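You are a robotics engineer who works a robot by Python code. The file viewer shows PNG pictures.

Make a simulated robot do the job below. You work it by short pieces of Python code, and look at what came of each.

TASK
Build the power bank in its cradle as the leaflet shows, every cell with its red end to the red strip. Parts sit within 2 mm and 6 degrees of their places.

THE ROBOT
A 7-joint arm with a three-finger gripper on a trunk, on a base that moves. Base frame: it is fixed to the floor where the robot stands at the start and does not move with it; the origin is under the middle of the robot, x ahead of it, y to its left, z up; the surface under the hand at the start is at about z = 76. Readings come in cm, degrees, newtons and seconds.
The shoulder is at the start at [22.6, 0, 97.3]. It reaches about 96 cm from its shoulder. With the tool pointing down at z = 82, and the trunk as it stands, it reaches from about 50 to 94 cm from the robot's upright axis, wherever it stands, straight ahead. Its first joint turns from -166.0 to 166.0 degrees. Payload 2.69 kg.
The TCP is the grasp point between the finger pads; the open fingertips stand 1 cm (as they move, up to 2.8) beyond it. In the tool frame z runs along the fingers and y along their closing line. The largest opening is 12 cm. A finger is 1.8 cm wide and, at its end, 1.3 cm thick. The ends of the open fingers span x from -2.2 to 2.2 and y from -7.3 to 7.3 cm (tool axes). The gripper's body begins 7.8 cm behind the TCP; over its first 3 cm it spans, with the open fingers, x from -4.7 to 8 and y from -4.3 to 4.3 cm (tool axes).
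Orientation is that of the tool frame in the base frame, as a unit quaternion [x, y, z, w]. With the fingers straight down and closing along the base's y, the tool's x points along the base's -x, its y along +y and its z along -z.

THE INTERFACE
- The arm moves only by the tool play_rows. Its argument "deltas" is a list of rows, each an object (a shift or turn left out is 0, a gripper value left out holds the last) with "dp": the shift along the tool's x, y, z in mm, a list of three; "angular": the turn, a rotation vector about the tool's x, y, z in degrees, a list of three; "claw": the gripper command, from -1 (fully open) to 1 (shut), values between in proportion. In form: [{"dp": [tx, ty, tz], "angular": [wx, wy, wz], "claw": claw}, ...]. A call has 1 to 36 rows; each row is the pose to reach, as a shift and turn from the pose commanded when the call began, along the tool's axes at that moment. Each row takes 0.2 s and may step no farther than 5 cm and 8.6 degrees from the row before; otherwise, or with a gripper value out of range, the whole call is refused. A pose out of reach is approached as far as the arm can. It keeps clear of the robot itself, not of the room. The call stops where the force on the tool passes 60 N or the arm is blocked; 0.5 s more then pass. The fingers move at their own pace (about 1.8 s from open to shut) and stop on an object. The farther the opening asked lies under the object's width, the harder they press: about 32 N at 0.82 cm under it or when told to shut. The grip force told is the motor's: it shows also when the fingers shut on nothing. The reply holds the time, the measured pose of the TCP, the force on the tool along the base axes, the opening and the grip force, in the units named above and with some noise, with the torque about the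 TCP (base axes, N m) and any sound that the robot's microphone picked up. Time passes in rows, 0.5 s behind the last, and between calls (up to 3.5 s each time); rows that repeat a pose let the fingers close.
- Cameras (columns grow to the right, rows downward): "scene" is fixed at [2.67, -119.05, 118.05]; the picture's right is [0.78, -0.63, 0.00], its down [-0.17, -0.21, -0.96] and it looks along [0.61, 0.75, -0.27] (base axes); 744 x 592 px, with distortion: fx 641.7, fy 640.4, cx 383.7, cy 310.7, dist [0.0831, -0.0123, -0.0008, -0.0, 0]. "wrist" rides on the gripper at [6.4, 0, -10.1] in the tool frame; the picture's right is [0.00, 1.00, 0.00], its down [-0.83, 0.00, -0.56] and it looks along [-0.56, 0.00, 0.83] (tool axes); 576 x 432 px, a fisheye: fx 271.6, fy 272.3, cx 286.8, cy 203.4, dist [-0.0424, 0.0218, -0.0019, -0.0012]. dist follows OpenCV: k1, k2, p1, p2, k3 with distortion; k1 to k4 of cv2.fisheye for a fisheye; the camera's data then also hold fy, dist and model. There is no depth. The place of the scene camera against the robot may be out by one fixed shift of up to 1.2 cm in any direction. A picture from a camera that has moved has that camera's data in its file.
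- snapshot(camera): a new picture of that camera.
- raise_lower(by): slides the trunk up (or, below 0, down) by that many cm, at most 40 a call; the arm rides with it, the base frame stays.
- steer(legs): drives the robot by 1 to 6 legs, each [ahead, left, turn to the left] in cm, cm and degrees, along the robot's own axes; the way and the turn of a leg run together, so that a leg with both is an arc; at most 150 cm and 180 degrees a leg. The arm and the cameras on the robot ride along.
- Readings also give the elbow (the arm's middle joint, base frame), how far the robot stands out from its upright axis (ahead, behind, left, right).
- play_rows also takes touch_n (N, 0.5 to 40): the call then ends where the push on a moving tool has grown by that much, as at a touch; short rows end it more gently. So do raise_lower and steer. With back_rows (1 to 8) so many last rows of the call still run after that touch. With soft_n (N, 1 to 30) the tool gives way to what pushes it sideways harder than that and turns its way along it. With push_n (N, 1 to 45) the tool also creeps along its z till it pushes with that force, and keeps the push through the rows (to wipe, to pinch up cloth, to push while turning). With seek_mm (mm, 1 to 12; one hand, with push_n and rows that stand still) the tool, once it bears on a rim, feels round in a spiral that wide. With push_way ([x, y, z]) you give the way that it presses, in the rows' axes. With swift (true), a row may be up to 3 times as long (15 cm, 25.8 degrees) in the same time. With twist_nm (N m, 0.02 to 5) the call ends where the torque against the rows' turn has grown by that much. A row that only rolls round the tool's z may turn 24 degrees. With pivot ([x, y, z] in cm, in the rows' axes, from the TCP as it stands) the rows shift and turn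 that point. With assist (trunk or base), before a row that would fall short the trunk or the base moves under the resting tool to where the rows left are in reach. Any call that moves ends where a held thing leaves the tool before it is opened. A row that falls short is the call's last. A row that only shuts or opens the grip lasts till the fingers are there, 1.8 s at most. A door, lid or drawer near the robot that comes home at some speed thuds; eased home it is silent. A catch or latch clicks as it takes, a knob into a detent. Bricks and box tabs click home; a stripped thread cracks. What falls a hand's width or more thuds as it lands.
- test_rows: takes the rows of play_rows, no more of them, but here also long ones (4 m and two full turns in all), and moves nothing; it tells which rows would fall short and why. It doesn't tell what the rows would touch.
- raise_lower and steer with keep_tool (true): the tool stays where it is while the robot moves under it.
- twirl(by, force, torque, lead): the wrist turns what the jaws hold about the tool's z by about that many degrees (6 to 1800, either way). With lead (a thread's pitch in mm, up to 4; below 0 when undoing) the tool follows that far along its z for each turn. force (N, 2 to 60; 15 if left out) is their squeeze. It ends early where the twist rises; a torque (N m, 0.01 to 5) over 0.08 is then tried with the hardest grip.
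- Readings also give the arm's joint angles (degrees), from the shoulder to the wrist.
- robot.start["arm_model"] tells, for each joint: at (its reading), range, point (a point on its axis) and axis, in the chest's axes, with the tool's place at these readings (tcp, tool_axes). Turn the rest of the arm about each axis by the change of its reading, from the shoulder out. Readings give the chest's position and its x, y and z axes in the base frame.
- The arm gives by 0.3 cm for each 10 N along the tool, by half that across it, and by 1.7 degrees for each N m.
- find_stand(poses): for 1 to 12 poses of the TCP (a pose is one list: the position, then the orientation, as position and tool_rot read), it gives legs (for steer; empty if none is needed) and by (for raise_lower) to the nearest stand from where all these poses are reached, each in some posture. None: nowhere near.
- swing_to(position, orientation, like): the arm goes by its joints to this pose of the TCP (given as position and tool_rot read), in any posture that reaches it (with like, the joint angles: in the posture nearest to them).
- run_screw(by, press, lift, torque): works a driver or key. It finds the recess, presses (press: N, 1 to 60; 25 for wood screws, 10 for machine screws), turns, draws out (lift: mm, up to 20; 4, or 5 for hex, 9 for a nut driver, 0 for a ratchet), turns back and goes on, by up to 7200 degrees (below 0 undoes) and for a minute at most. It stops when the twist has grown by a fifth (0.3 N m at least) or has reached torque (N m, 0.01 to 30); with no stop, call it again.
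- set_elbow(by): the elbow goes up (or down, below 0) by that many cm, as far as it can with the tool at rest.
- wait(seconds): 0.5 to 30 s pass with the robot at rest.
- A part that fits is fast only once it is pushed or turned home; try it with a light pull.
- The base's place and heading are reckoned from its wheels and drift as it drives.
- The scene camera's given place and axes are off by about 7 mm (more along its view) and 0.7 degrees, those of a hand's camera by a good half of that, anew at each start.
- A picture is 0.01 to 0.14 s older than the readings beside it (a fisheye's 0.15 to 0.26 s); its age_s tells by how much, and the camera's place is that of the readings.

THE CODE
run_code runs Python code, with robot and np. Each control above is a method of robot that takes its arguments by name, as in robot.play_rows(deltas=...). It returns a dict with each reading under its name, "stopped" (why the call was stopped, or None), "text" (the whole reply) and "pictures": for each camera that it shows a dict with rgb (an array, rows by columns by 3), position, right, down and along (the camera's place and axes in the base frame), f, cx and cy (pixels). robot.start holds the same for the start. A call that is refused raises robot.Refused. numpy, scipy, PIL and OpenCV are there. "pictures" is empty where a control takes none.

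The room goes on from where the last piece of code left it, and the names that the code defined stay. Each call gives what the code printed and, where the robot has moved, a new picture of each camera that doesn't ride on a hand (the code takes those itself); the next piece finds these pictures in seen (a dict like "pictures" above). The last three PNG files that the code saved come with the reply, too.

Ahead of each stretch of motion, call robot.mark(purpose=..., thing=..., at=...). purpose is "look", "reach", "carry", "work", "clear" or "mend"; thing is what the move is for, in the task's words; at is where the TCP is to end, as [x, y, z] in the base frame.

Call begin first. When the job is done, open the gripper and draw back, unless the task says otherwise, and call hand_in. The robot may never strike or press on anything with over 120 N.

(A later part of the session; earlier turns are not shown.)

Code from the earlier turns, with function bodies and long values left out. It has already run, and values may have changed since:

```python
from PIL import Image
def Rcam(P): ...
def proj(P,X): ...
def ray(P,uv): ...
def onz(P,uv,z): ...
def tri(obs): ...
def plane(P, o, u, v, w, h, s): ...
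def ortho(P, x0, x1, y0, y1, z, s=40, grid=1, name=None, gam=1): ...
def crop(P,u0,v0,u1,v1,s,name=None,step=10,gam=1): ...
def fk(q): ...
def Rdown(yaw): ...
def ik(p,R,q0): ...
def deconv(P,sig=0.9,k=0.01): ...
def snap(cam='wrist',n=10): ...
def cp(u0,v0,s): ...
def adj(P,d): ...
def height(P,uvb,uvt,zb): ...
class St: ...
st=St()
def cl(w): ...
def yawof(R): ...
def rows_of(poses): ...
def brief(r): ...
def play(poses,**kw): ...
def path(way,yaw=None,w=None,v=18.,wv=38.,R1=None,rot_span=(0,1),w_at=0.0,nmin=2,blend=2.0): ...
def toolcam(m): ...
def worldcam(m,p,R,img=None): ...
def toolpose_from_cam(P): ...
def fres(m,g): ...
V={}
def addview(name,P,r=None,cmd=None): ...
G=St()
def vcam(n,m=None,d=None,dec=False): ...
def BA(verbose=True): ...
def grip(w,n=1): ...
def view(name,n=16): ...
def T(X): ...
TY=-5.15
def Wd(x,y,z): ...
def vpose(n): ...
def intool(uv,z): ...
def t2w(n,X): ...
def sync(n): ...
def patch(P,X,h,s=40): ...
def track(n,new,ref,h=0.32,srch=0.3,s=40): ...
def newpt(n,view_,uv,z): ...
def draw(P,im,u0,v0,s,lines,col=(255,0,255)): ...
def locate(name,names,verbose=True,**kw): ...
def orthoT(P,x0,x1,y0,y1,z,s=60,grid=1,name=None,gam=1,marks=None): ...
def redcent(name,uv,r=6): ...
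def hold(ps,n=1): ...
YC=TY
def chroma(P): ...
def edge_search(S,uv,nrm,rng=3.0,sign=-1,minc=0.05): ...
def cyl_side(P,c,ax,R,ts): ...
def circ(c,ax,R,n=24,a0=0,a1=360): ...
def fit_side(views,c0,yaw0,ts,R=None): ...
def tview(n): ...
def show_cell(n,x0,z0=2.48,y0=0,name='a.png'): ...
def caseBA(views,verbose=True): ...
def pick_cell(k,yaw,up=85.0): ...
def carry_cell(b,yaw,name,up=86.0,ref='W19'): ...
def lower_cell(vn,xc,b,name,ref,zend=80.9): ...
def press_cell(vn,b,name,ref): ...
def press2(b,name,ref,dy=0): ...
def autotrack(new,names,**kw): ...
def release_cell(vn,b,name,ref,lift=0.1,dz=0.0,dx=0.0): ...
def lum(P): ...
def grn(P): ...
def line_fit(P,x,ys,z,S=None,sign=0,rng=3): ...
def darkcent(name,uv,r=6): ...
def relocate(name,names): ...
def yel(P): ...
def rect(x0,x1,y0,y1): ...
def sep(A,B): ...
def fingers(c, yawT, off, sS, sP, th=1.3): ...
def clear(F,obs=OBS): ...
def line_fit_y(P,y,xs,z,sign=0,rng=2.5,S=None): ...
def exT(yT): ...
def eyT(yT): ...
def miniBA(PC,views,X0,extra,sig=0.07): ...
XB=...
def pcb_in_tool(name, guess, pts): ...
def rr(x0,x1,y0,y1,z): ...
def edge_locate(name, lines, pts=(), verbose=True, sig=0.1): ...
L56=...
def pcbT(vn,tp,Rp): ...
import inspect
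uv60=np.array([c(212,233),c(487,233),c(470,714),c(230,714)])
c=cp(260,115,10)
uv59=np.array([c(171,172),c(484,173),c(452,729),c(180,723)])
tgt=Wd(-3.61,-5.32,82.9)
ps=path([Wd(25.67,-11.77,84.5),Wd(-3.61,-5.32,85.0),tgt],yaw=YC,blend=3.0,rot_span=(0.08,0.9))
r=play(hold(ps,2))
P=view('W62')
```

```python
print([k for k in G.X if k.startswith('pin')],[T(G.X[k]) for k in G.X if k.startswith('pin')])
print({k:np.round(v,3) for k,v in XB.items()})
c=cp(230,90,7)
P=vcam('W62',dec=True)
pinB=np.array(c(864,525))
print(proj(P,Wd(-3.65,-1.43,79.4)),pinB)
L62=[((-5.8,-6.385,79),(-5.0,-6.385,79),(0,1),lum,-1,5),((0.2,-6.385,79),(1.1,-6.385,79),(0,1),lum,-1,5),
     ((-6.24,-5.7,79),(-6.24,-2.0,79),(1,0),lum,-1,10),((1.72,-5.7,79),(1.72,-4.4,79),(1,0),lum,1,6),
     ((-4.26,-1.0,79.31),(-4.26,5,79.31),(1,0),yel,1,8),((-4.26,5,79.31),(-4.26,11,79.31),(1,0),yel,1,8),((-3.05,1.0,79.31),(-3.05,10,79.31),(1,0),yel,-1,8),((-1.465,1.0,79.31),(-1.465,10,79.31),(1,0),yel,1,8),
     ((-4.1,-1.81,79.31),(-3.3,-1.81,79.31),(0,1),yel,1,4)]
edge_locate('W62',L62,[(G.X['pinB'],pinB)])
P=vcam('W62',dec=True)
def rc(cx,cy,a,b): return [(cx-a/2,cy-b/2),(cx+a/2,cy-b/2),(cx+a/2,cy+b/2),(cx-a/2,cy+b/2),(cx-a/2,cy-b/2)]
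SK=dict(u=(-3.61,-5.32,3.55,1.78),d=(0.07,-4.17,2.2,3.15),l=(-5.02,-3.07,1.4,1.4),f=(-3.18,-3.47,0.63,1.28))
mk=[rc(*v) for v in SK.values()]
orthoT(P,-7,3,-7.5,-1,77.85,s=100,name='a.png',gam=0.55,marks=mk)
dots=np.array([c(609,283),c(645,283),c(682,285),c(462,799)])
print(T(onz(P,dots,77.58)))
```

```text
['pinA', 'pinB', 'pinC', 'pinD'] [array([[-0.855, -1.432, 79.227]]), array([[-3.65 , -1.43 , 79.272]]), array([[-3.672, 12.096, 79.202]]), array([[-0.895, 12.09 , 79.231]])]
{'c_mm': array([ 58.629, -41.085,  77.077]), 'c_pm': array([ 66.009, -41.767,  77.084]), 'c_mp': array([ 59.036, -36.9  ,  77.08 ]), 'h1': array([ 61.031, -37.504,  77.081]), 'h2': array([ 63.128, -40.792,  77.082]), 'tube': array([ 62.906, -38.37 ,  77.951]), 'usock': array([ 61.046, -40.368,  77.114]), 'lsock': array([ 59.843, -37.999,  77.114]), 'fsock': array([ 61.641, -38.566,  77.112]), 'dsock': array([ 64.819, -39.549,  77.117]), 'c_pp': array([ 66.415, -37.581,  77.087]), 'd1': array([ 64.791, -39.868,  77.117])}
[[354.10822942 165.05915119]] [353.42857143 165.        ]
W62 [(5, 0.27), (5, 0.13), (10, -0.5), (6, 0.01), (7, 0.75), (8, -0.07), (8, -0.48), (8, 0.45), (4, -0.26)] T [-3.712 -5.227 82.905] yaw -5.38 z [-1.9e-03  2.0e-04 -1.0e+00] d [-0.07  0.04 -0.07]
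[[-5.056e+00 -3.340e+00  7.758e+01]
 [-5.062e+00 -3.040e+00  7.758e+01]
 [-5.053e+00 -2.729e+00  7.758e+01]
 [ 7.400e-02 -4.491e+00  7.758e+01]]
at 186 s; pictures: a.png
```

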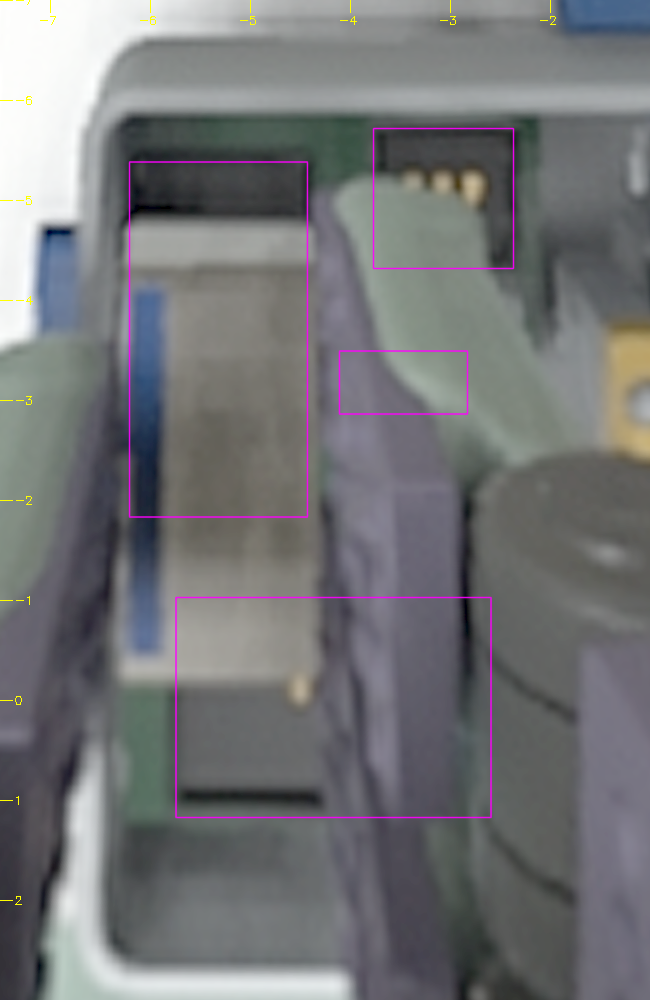

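```python
S=snap('scene',16); crop(deconv(S,0.7,0.015),262,380,312,420,20,'b.png',gam=0.8)
Pt=tview('W62')
crop(Pt,255,115,315,215,12,'a.png',gam=0.7)
c=cp(230,90,7)
uv=np.array([c(256,372),c(488,370),c(482,793),c(271,795)])
for z in [2.4,2.5,2.6]: 
    X=intool(uv,z); print(z,X.mean(0).round(3),X.round(2).tolist())
```

```text
2.4 [-0.037 -0.03   2.4  ] [[1.68, -0.82, 2.4], [1.69, 0.75, 2.4], [-1.75, 0.78, 2.4], [-1.77, -0.83, 2.4]]
2.5 [-0.09  -0.032  2.5  ] [[1.64, -0.83, 2.5], [1.65, 0.75, 2.5], [-1.82, 0.79, 2.5], [-1.84, -0.84, 2.5]]
2.6 [-0.144 -0.033  2.6  ] [[1.6, -0.84, 2.6], [1.61, 0.76, 2.6], [-1.88, 0.79, 2.6], [-1.9, -0.85, 2.6]]
at 186 s; pictures: b.png, a.png
```

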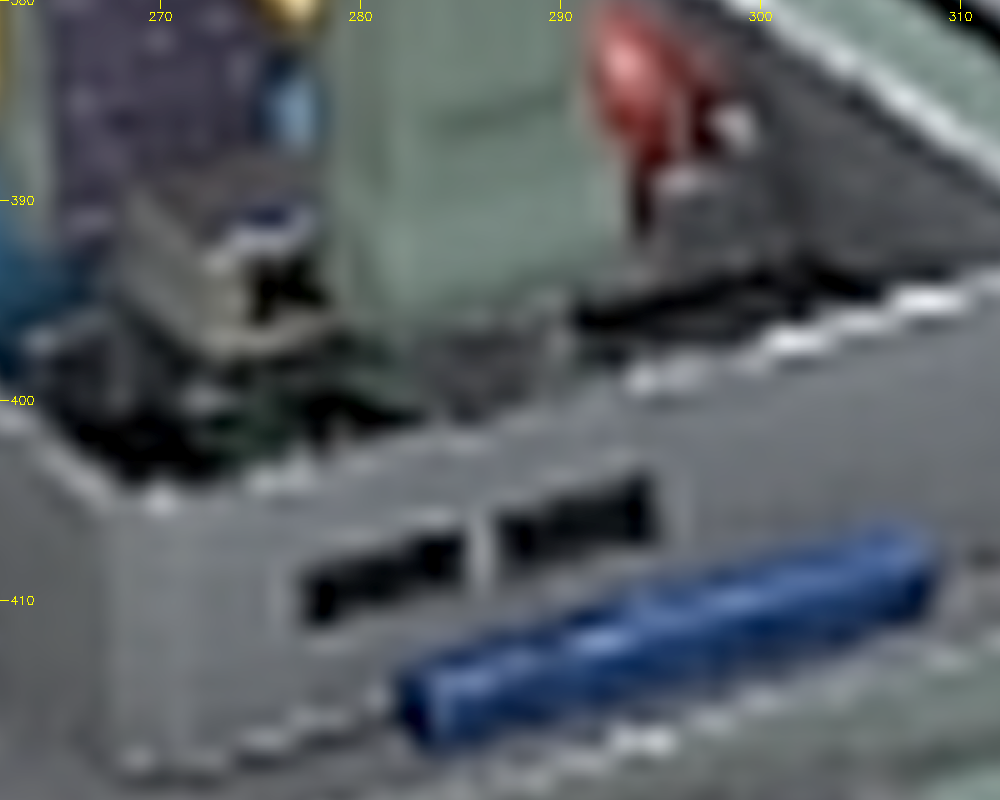

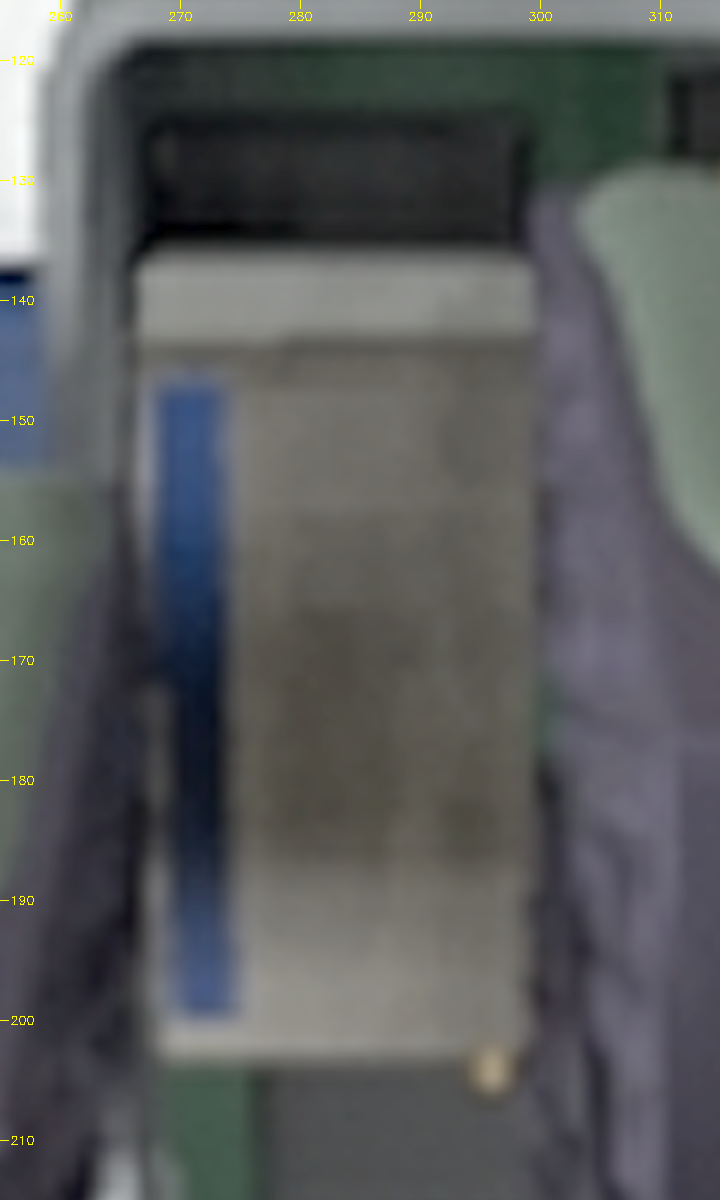

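```python
print(intool(np.array([[283,135.7]]),3.45))
sync('W62')
ps=path([Wd(-3.70,-5.28,81.92)],yaw=YC,v=3)
r=play(hold(ps,2),touch_n=3)
print(T(np.array(r['position'])),r['stopped'])
P=view('W63')
crop(P,230,90,370,240,7,'a.png',gam=0.7)
```

```text
[[ 1.67041163 -0.05673912  3.45      ]]
t 187.2 pos [47.24, -41.43, 81.92] yaw -5.3 z [-0.    -0.002 -1.   ] F [0.0, 0.0, 0.9] T [0.01, -0.01, -0.01] w 1.59 20.8 q [-30.2, 99.8, 80.8, 127.1, 76.6, 91.2, 87.1] STOP None
    mean force: [-0.19, 0.18, -0.22] | joints allow a turn about the tool's z of: [80.0, -260.0]
[[-3.677 -5.316 81.92 ]] None
at 187 s; pictures: scene, a.png
```

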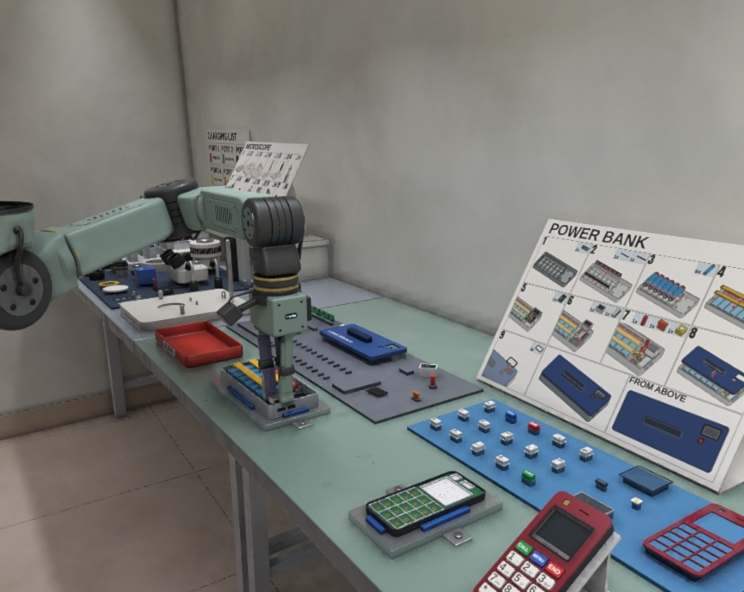

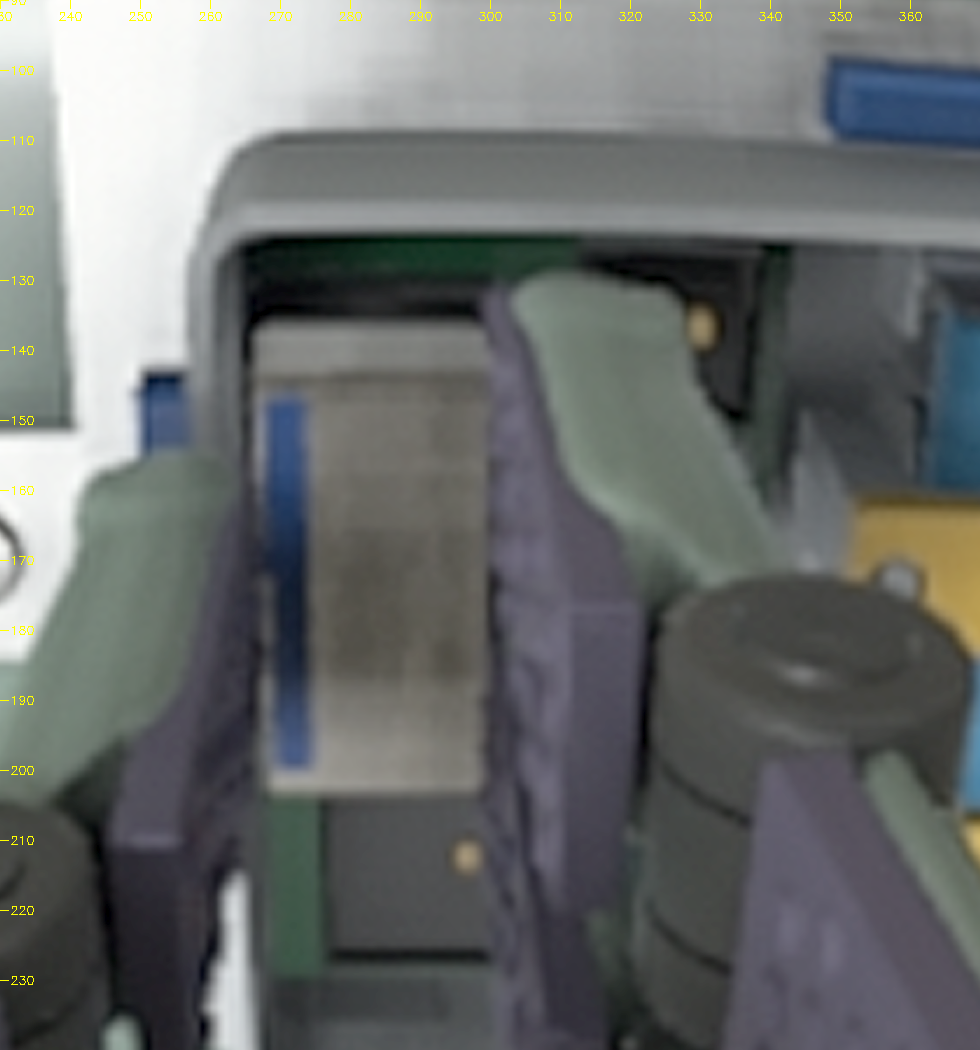

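```python
c=cp(230,90,7)
DL3=Wd(-5.055,-2.725,77.58); DD1=Wd(0.074,-4.49,77.58)
edge_locate('W63',L62,[(G.X['pinB'],np.array(c(899,582))),(DL3,np.array(c(702,327))),(DD1,np.array(c(468,857)))])
P=vcam('W63',dec=True)
print(T(onz(P,np.array([c(702,327),c(468,857)]),77.58)))
blk=T(t2w('W63',np.array([[-0.06,-0.03,3.45]])));print(blk)
print(T(onz(P,np.array([c(400,283)]),77.53)))
orthoT(P,-7,3,-7.5,-1,77.55,s=100,name='a.png',gam=0.5,marks=[rc(blk[0,0],blk[0,1],3.44,1.6)])
```

```text
W63 [(5, 0.33), (5, 0.07), (10, -0.29), (6, -0.01), (6, 0.63), (8, -0.02), (8, -0.49), (8, 0.32), (2, -0.28)] T [-3.698 -5.237 81.912] yaw -5.37 z [-0.0012 -0.0015 -1.    ] d [0.03 0.06 0.01]
[[-5.025e+00 -2.725e+00  7.758e+01]
 [ 5.300e-02 -4.481e+00  7.758e+01]]
[[-3.642 -5.273 78.462]]
[[-5.342 -5.084 77.53 ]]
at 187 s; pictures: a.png
```

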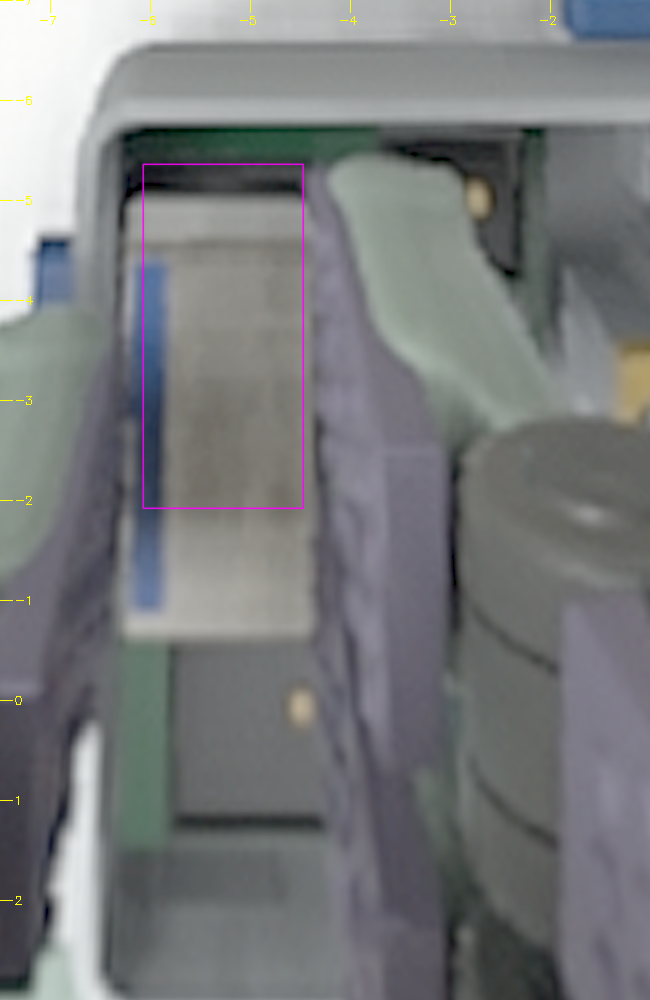

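```python
r=play([(st.p,st.R,cl(2.05)),(st.p,st.R,None),(st.p,st.R,None)])
print(r['text'][-300:])
P=view('W64')
crop(P,230,90,370,240,7,'a.png',gam=0.7)
S=snap('scene',16); crop(deconv(S,0.7,0.015),262,380,312,420,20,'b.png',gam=0.8)
```

```text
t 188.2 pos [47.23, -41.42, 81.97] yaw -5.3 z [-0.    -0.002 -1.   ] F [-0.1, 0.3, 0.5] T [-0.02, 0.05, -0.01] w 2.03 0.0 q [-30.2, 99.8, 80.7, 127.1, 76.5, 91.3, 87.1] STOP None
    mean force: [-0.27, 0.35, 1.29] | joints allow a turn about the tool's z of: [80.0, -260.0]
nts allow a turn about the tool's z of: [80.0, -260.0]
trunk travel left (down, up): [-54.9, 6.4]
robot x, y, heading: [-5.88, -19.67, -0.3]
stands out: [62.0, 30.6, 30.6, 30.6]
chest position: [6.59, -19.86, 97.26]
chest axes: [[1.0, -0.0049, 0.0001], [0.0049, 1.0, -0.0001], [-0.0001, 0.0001, 1.0]]
at 188 s; pictures: scene, a.png, b.png
```

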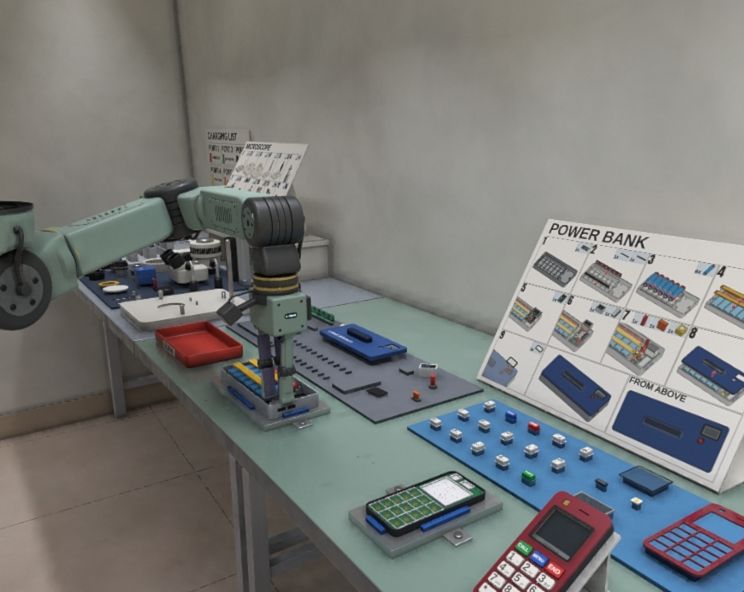

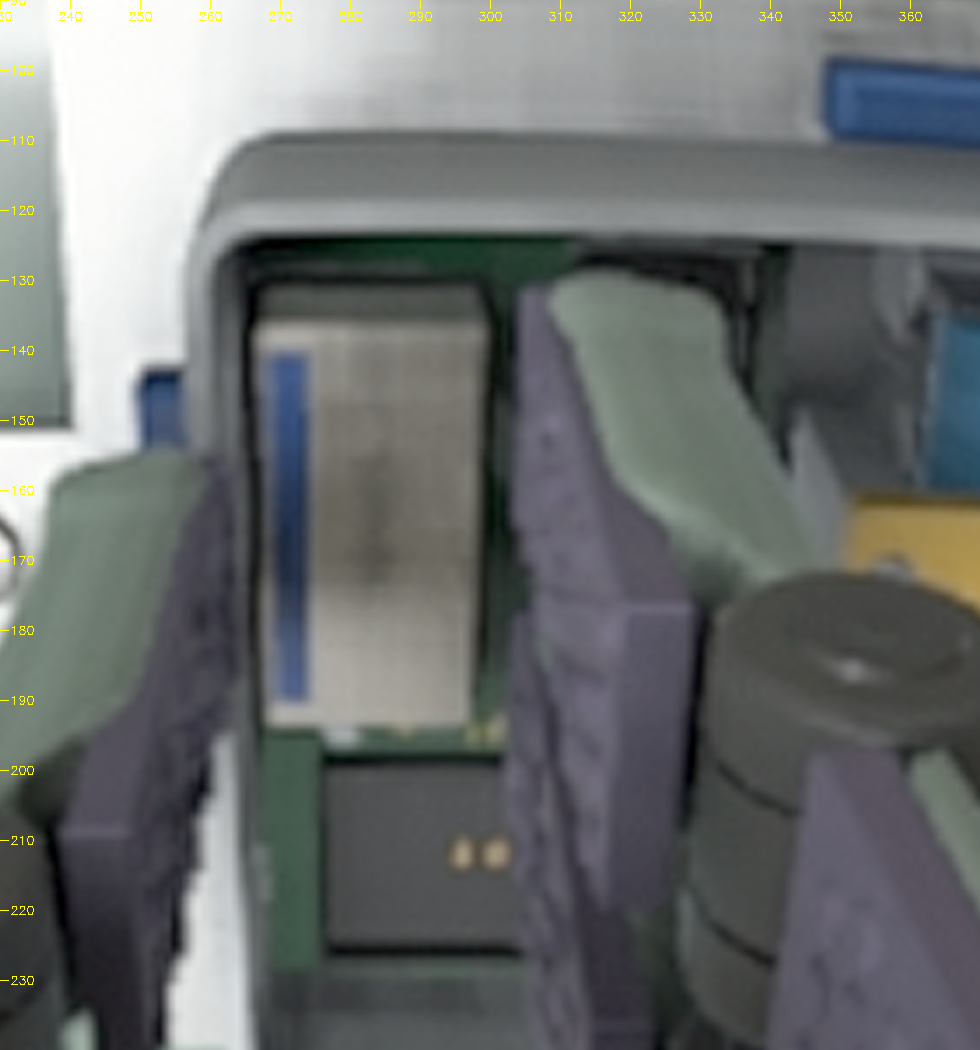

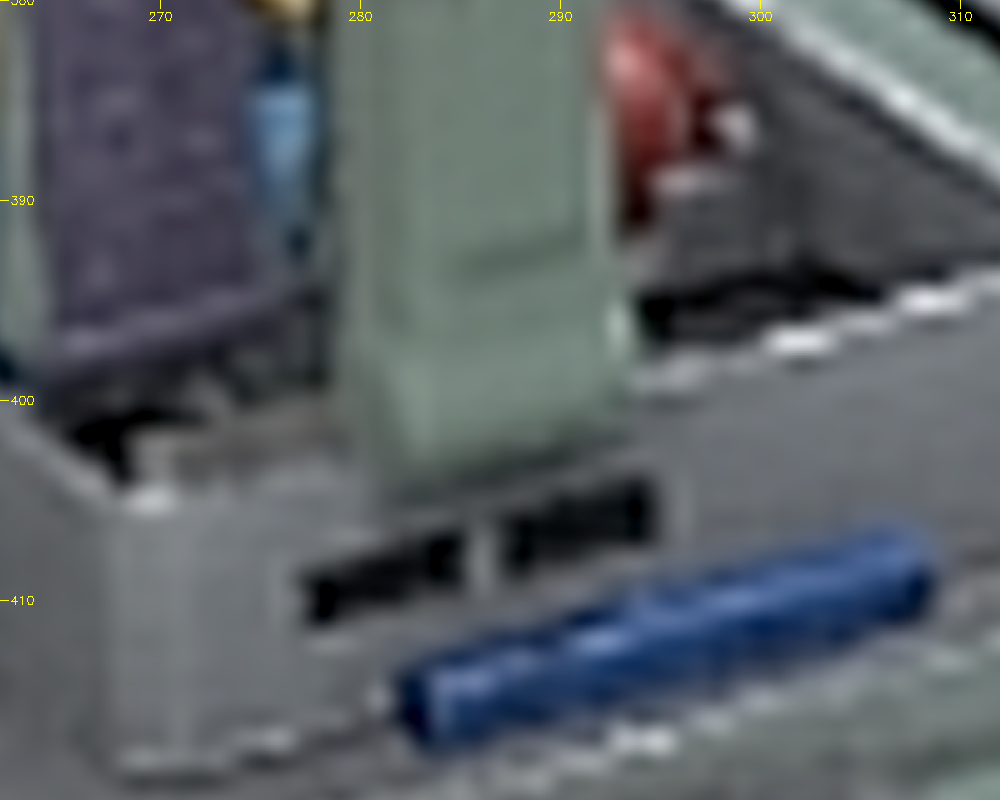

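```python
V['W64']['p']=V['W63']['p'].copy();V['W64']['R']=V['W63']['R'].copy();V['W64']['d']=V['W63']['d'].copy()
Pt=tview('W64');crop(Pt,255,115,315,215,12,'a.png',gam=0.7)
c=cp(230,90,7)
uv=np.array([c(256,321),c(488,320),c(471,726),c(265,726)])
for z in [3.1,3.2,3.3,3.4,3.5]:
    X=intool(uv,z); print(z,T(t2w('W64',X)).mean(0).round(3),round((X[0,0]+X[1,0]-X[2,0]-X[3,0])/2,3),round((X[1,1]+X[2,1]-X[0,1]-X[3,1])/2,3))
print('heard' in r['text'])
```

```text
3.1 [-3.808 -5.312 78.812] 3.382 1.633
3.2 [-3.758 -5.315 78.712] 3.409 1.646
3.3 [-3.709 -5.316 78.612] 3.436 1.659
3.4 [-3.66  -5.318 78.512] 3.462 1.672
3.5 [-3.61  -5.32  78.412] 3.489 1.684
False
at 188 s; pictures: a.png
```

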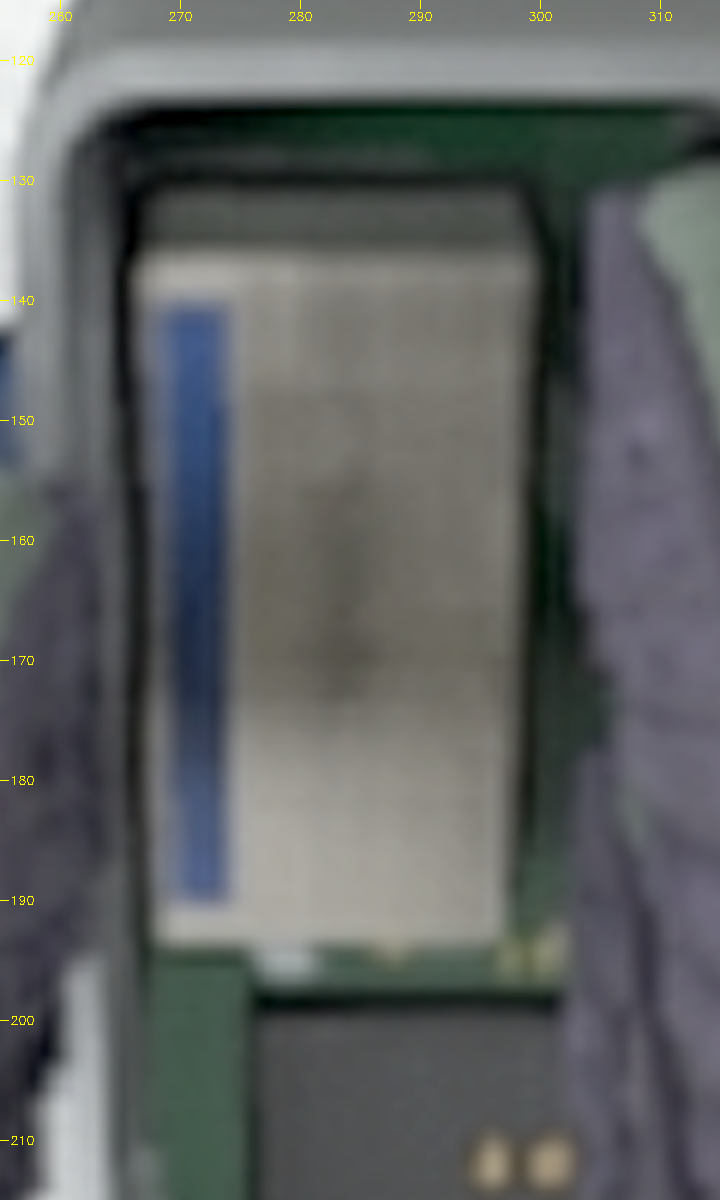

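```python
sync('W64')
robot.mark(purpose='work',thing='USB block',at=list(map(float,Wd(-3.65,-6.97,81.2))))
ps=path([Wd(-3.68,-5.3,82.2),Wd(-3.65,-6.97,82.25),Wd(-3.65,-6.97,81.6)],yaw=YC,v=4,blend=0.4)
ps+=[(Wd(-3.65,-6.97,z),Rdown(YC),None) for z in np.arange(81.45,80.59,-0.12)]
r=play(hold(ps,1),touch_n=16)
print(T(np.array(r['position'])),r['stopped'],[l for l in r['text'].split('\n') if 'heard' in l])
P=view('W65')
crop(P,230,90,370,240,7,'a.png',gam=0.7)
S=snap('scene',16); crop(deconv(S,0.7,0.015),262,380,312,420,20,'b.png',gam=0.8)
```

```text
t 191.3 pos [47.12, -43.15, 81.35] yaw -4.7 z [ 0.002  0.006 -1.   ] F [0.1, 0.2, 3.8] T [0.03, -0.05, 0.03] w 2.03 0.0 q [-26.7, 100.1, 82.2, 125.4, 77.3, 90.8, 85.1] STOP stopped in row 12: the force on the tool changed by as much as was asked; the commanded pose now lies on the row's line, as far along as the tool got
    joints allow a turn about the tool's z of: [90.0, -260.0] | heard: snap | stopped in row 12: the force on the tool changed by as much as was asked; the commanded pose now lies on the row's line, as far along as the tool got
[[-3.642 -7.04  81.35 ]] stopped in row 12: the force on the tool changed by as much as was asked; the commanded pose now lies on the row's line, as far along as the tool got ['heard: snap']
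at 191 s; pictures: scene, a.png, b.png
```

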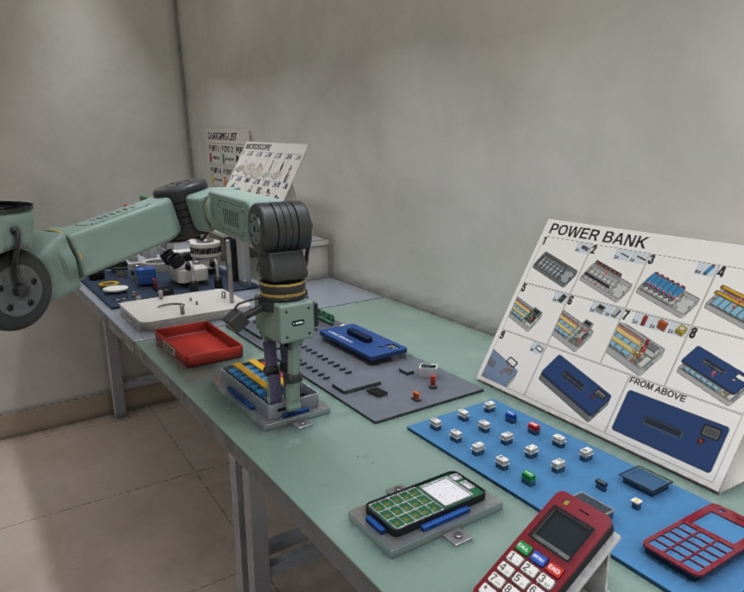

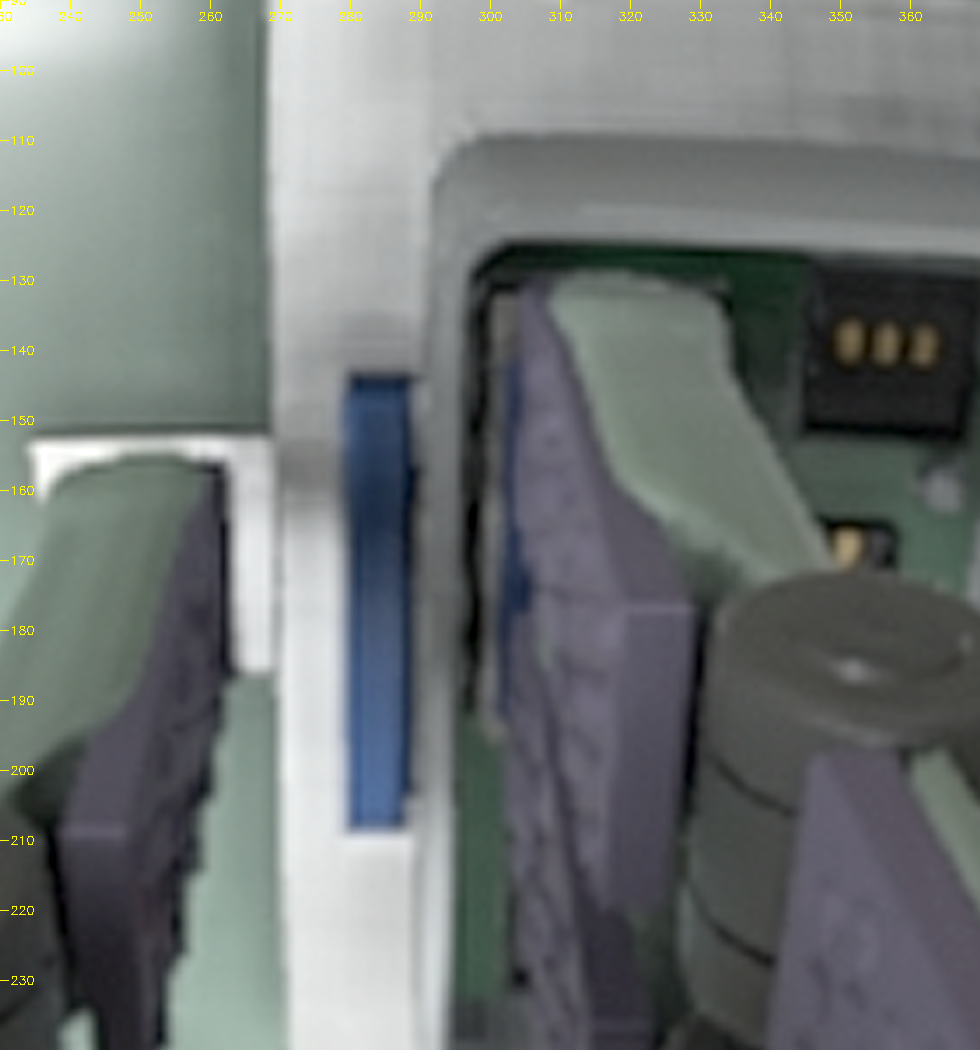

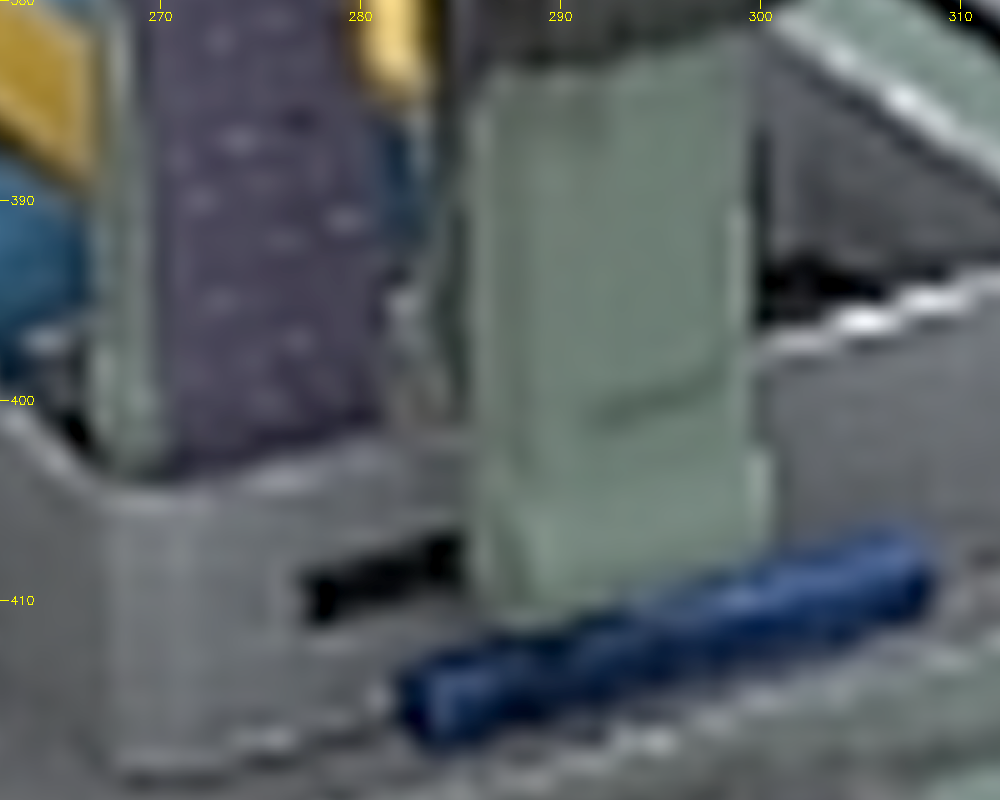

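```python
a=orthoT(vcam('W53',dec=True),20,28,-10,-1,77.9,s=70,gam=0.8)
b=orthoT(vcam('W17',dec=True),20,28,-10,-1,77.9,s=70,gam=0.8)
Image.fromarray(np.hstack([a,b])).save('a.png')
print(T(vcam('W53')['position']),T(vcam('W17')['position']))
```

```text
[[12.741 -7.83  91.003]] [[ 4.794  4.698 92.302]]
at 191 s; pictures: a.png
```

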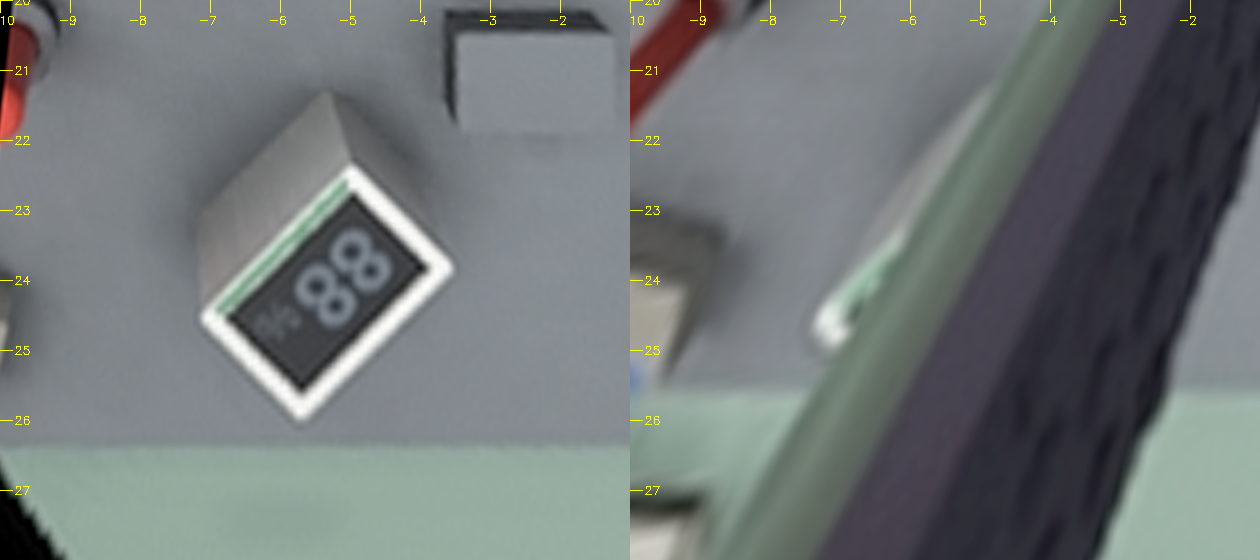

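```python
tgt=Wd(24.4,-5.4,81.8)
robot.mark(purpose='reach',thing='display',at=list(map(float,Wd(24.4,-5.4,80.2))))
p0=T(st.p)[0]
ps=path([Wd(p0[0],p0[1],85.0),Wd(24.4,-5.4,85.0),tgt],yaw=TY+135,w=3.0,w_at=0.15,blend=2.5,rot_span=(0.07,0.92),wv=42)
print(len(ps))
r=play(hold(ps,2))
print(T(np.array(r['position'])),r['stopped'])
P=view('W66')
Image.fromarray(P['rgb']).resize((1152,864),Image.BICUBIC).save('b.png')
crop(P,240,100,340,210,9,'a.png')
S=snap('scene',16); crop(deconv(S,0.7,0.015),255,370,320,420,16,'c.png',gam=0.8)
```

```text
24
t 196.6 pos [75.36, -43.88, 81.91] yaw 130.1 z [ 0.003  0.003 -1.   ] F [0.1, 0.6, -0.4] T [0.0, -0.04, 0.0] w 3.05 0.0 q [-11.5, 104.6, 98.6, 67.2, 73.4, 87.9, -4.6] STOP None
    mean force: [0.11, 0.02, -0.2] | joints allow a turn about the tool's z of: [170.0, -180.0]
[[24.549 -5.232 81.91 ]] None
at 197 s; pictures: scene, b.png, a.png, c.png
```

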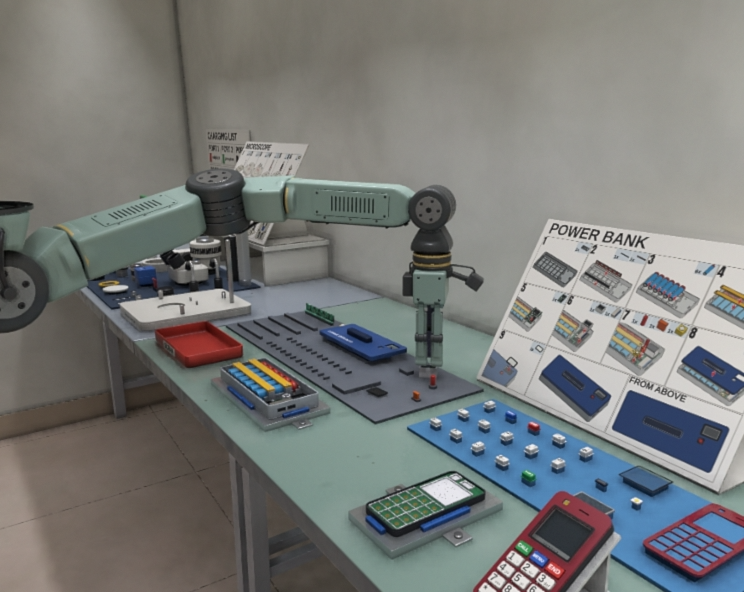

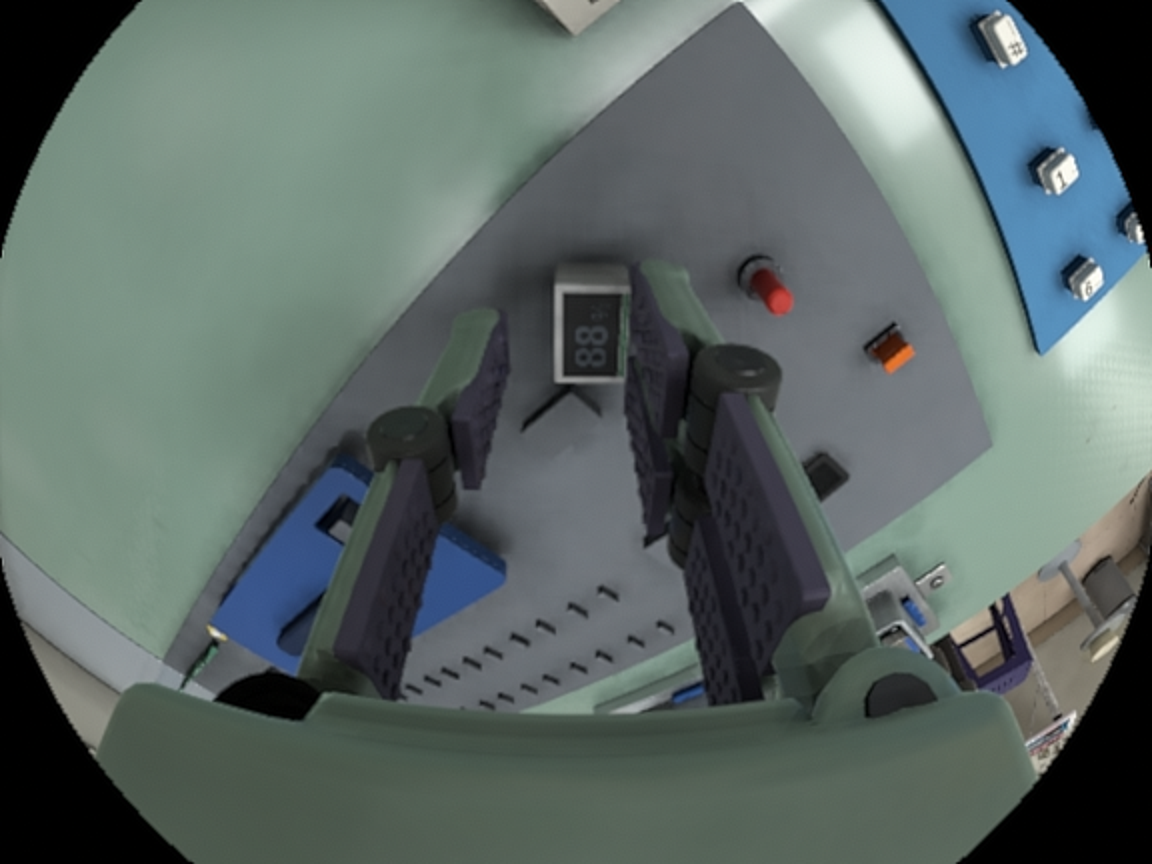

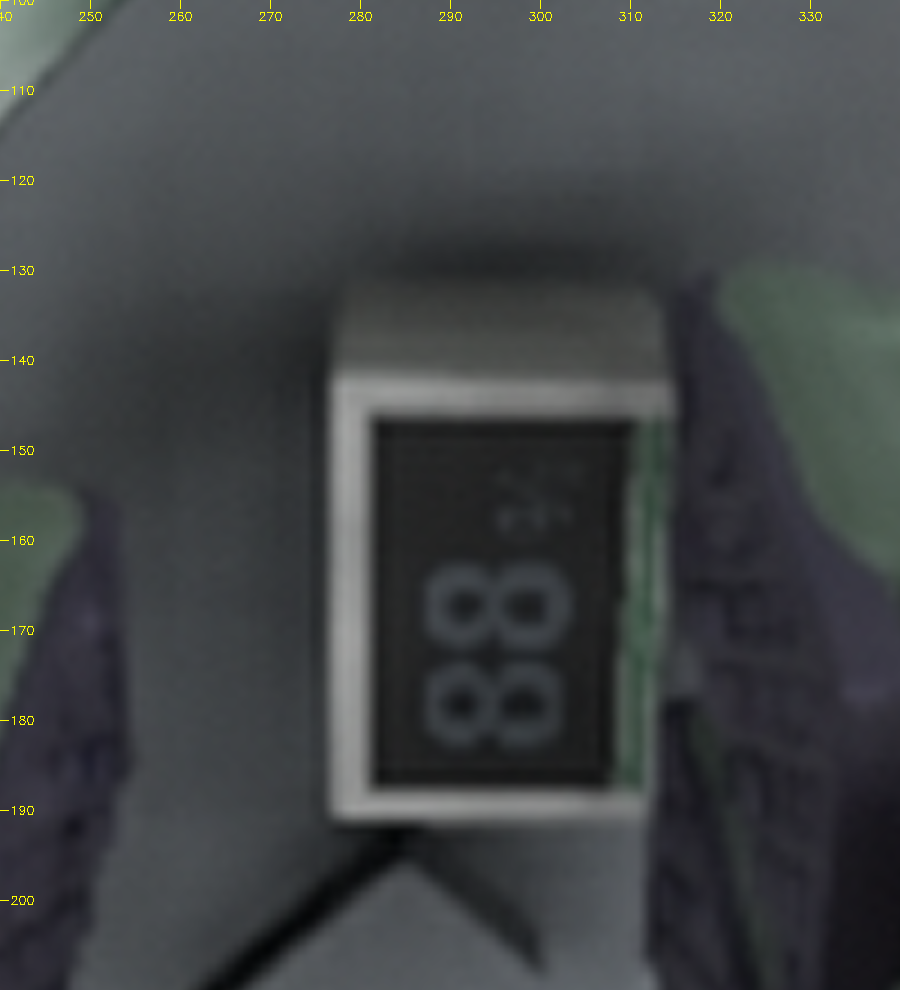

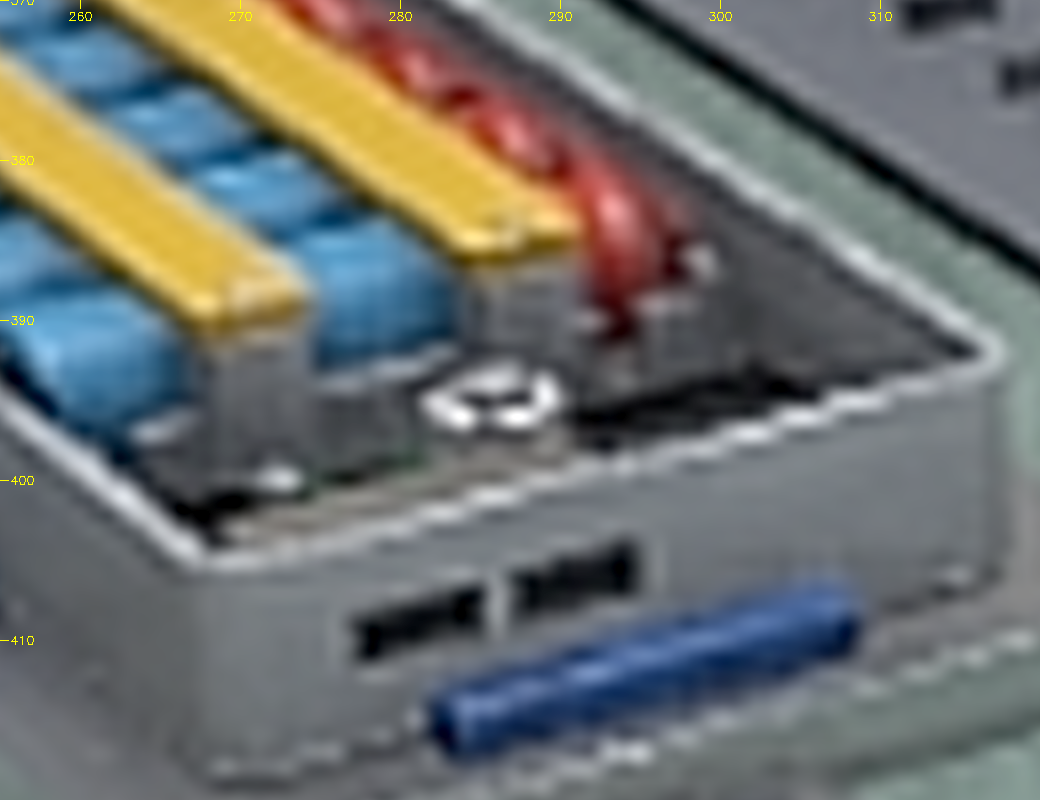

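```python
c=cp(240,100,9)
uvD=np.array([c(331,376),c(676,380),c(645,820),c(331,821)])
bot=np.array([c(500,283)])
print(T(vpose('W66')[0]),yawof(vpose('W66')[1])-TY)
zb=vpose('W66')[0][2]-76.08
print('bottom edge',intool(bot,zb))
for z in [77.6,77.7,77.8,77.9,78.0]:
    X=intool(uvD,vpose('W66')[0][2]-z)
    print(z,'near x',X[:2,0].mean().round(3),'ctr',X.mean(0).round(3),T(t2w('W66',X)).mean(0).round(3),round((X[0,0]+X[1,0]-X[2,0]-X[3,0])/2,3),round((X[1,1]+X[2,1]-X[0,1]-X[3,1])/2,3),'ang',np.degrees(np.arctan2((X[0,1]+X[1,1]-X[2,1]-X[3,1]),(X[0,0]+X[1,0]-X[2,0]-X[3,0]))).round(2))
# triangulate with W53
o=lambda X,Y:Wd(20+Y/70,-10+X/70,77.9)
uv53=proj(vcam('W53'),np.array([o(301,421),o(199,317),o(352,163),o(455,268)]))
for i in range(4): print(T(tri([vcam('W53'),vcam('W66')],[uv53[i],uvD[i]])[0]) if False else '', end='')
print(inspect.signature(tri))
```

```text
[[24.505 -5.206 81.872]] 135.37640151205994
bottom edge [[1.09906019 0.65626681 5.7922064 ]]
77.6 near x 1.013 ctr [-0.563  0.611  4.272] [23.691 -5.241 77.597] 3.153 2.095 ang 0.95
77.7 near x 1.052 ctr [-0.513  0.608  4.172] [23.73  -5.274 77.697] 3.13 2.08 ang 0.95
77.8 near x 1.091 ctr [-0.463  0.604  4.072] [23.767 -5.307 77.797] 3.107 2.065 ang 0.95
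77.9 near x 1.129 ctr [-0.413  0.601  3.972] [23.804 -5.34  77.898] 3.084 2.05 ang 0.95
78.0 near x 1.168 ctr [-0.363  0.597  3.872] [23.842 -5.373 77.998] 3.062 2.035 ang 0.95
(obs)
at 197 s; pictures: none, as the robot has not moved
```

```python
sync('W66')
tgt=Wd(23.875,-5.417,80.34)
robot.mark(purpose='reach',thing='display',at=list(map(float,tgt)))
ps=path([Wd(23.875,-5.417,81.3),tgt],yaw=TY+134.4,v=5,blend=0.5)
r=play(hold(ps,1),touch_n=4)
print(T(np.array(r['position'])),r['stopped'])
P=view('W67')
a=crop(P,240,110,340,220,6)
if not r['stopped']:
    r=play([(st.p,st.R,cl(1.4)),(st.p,st.R,None)])
    P=view('W68'); b=crop(P,240,110,340,220,6); a=np.hstack([a,b])
Image.fromarray(a).save('a.png')
S=snap('scene',16); crop(deconv(S,0.7,0.015),405,345,455,395,18,'c.png',gam=0.8)
```

```text
t 197.9 pos [74.47, -44.14, 80.23] yaw 129.1 z [ 0.002  0.004 -1.   ] F [0.3, 0.0, -0.1] T [0.05, 0.0, 0.03] w 3.05 0.0 q [-12.1, 103.6, 99.2, 69.5, 74.2, 86.4, -5.1] STOP None
    joints allow a turn about the tool's z of: [170.0, -170.0]
[[23.686 -5.571 80.23 ]] None
t 199.1 pos [74.52, -44.09, 80.34] yaw 129.1 z [ 0.001  0.002 -1.   ] F [0.9, -0.6, 0.1] T [-0.01, 0.02, 0.0] w 2.03 19.1 q [-12.0, 103.7, 99.1, 69.4, 74.1, 86.5, -5.1] STOP None
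    mean force: [0.1, 0.06, -0.06] | joints allow a turn about the tool's z of: [170.0, -170.0]
at 199 s; pictures: scene, a.png, c.png
```

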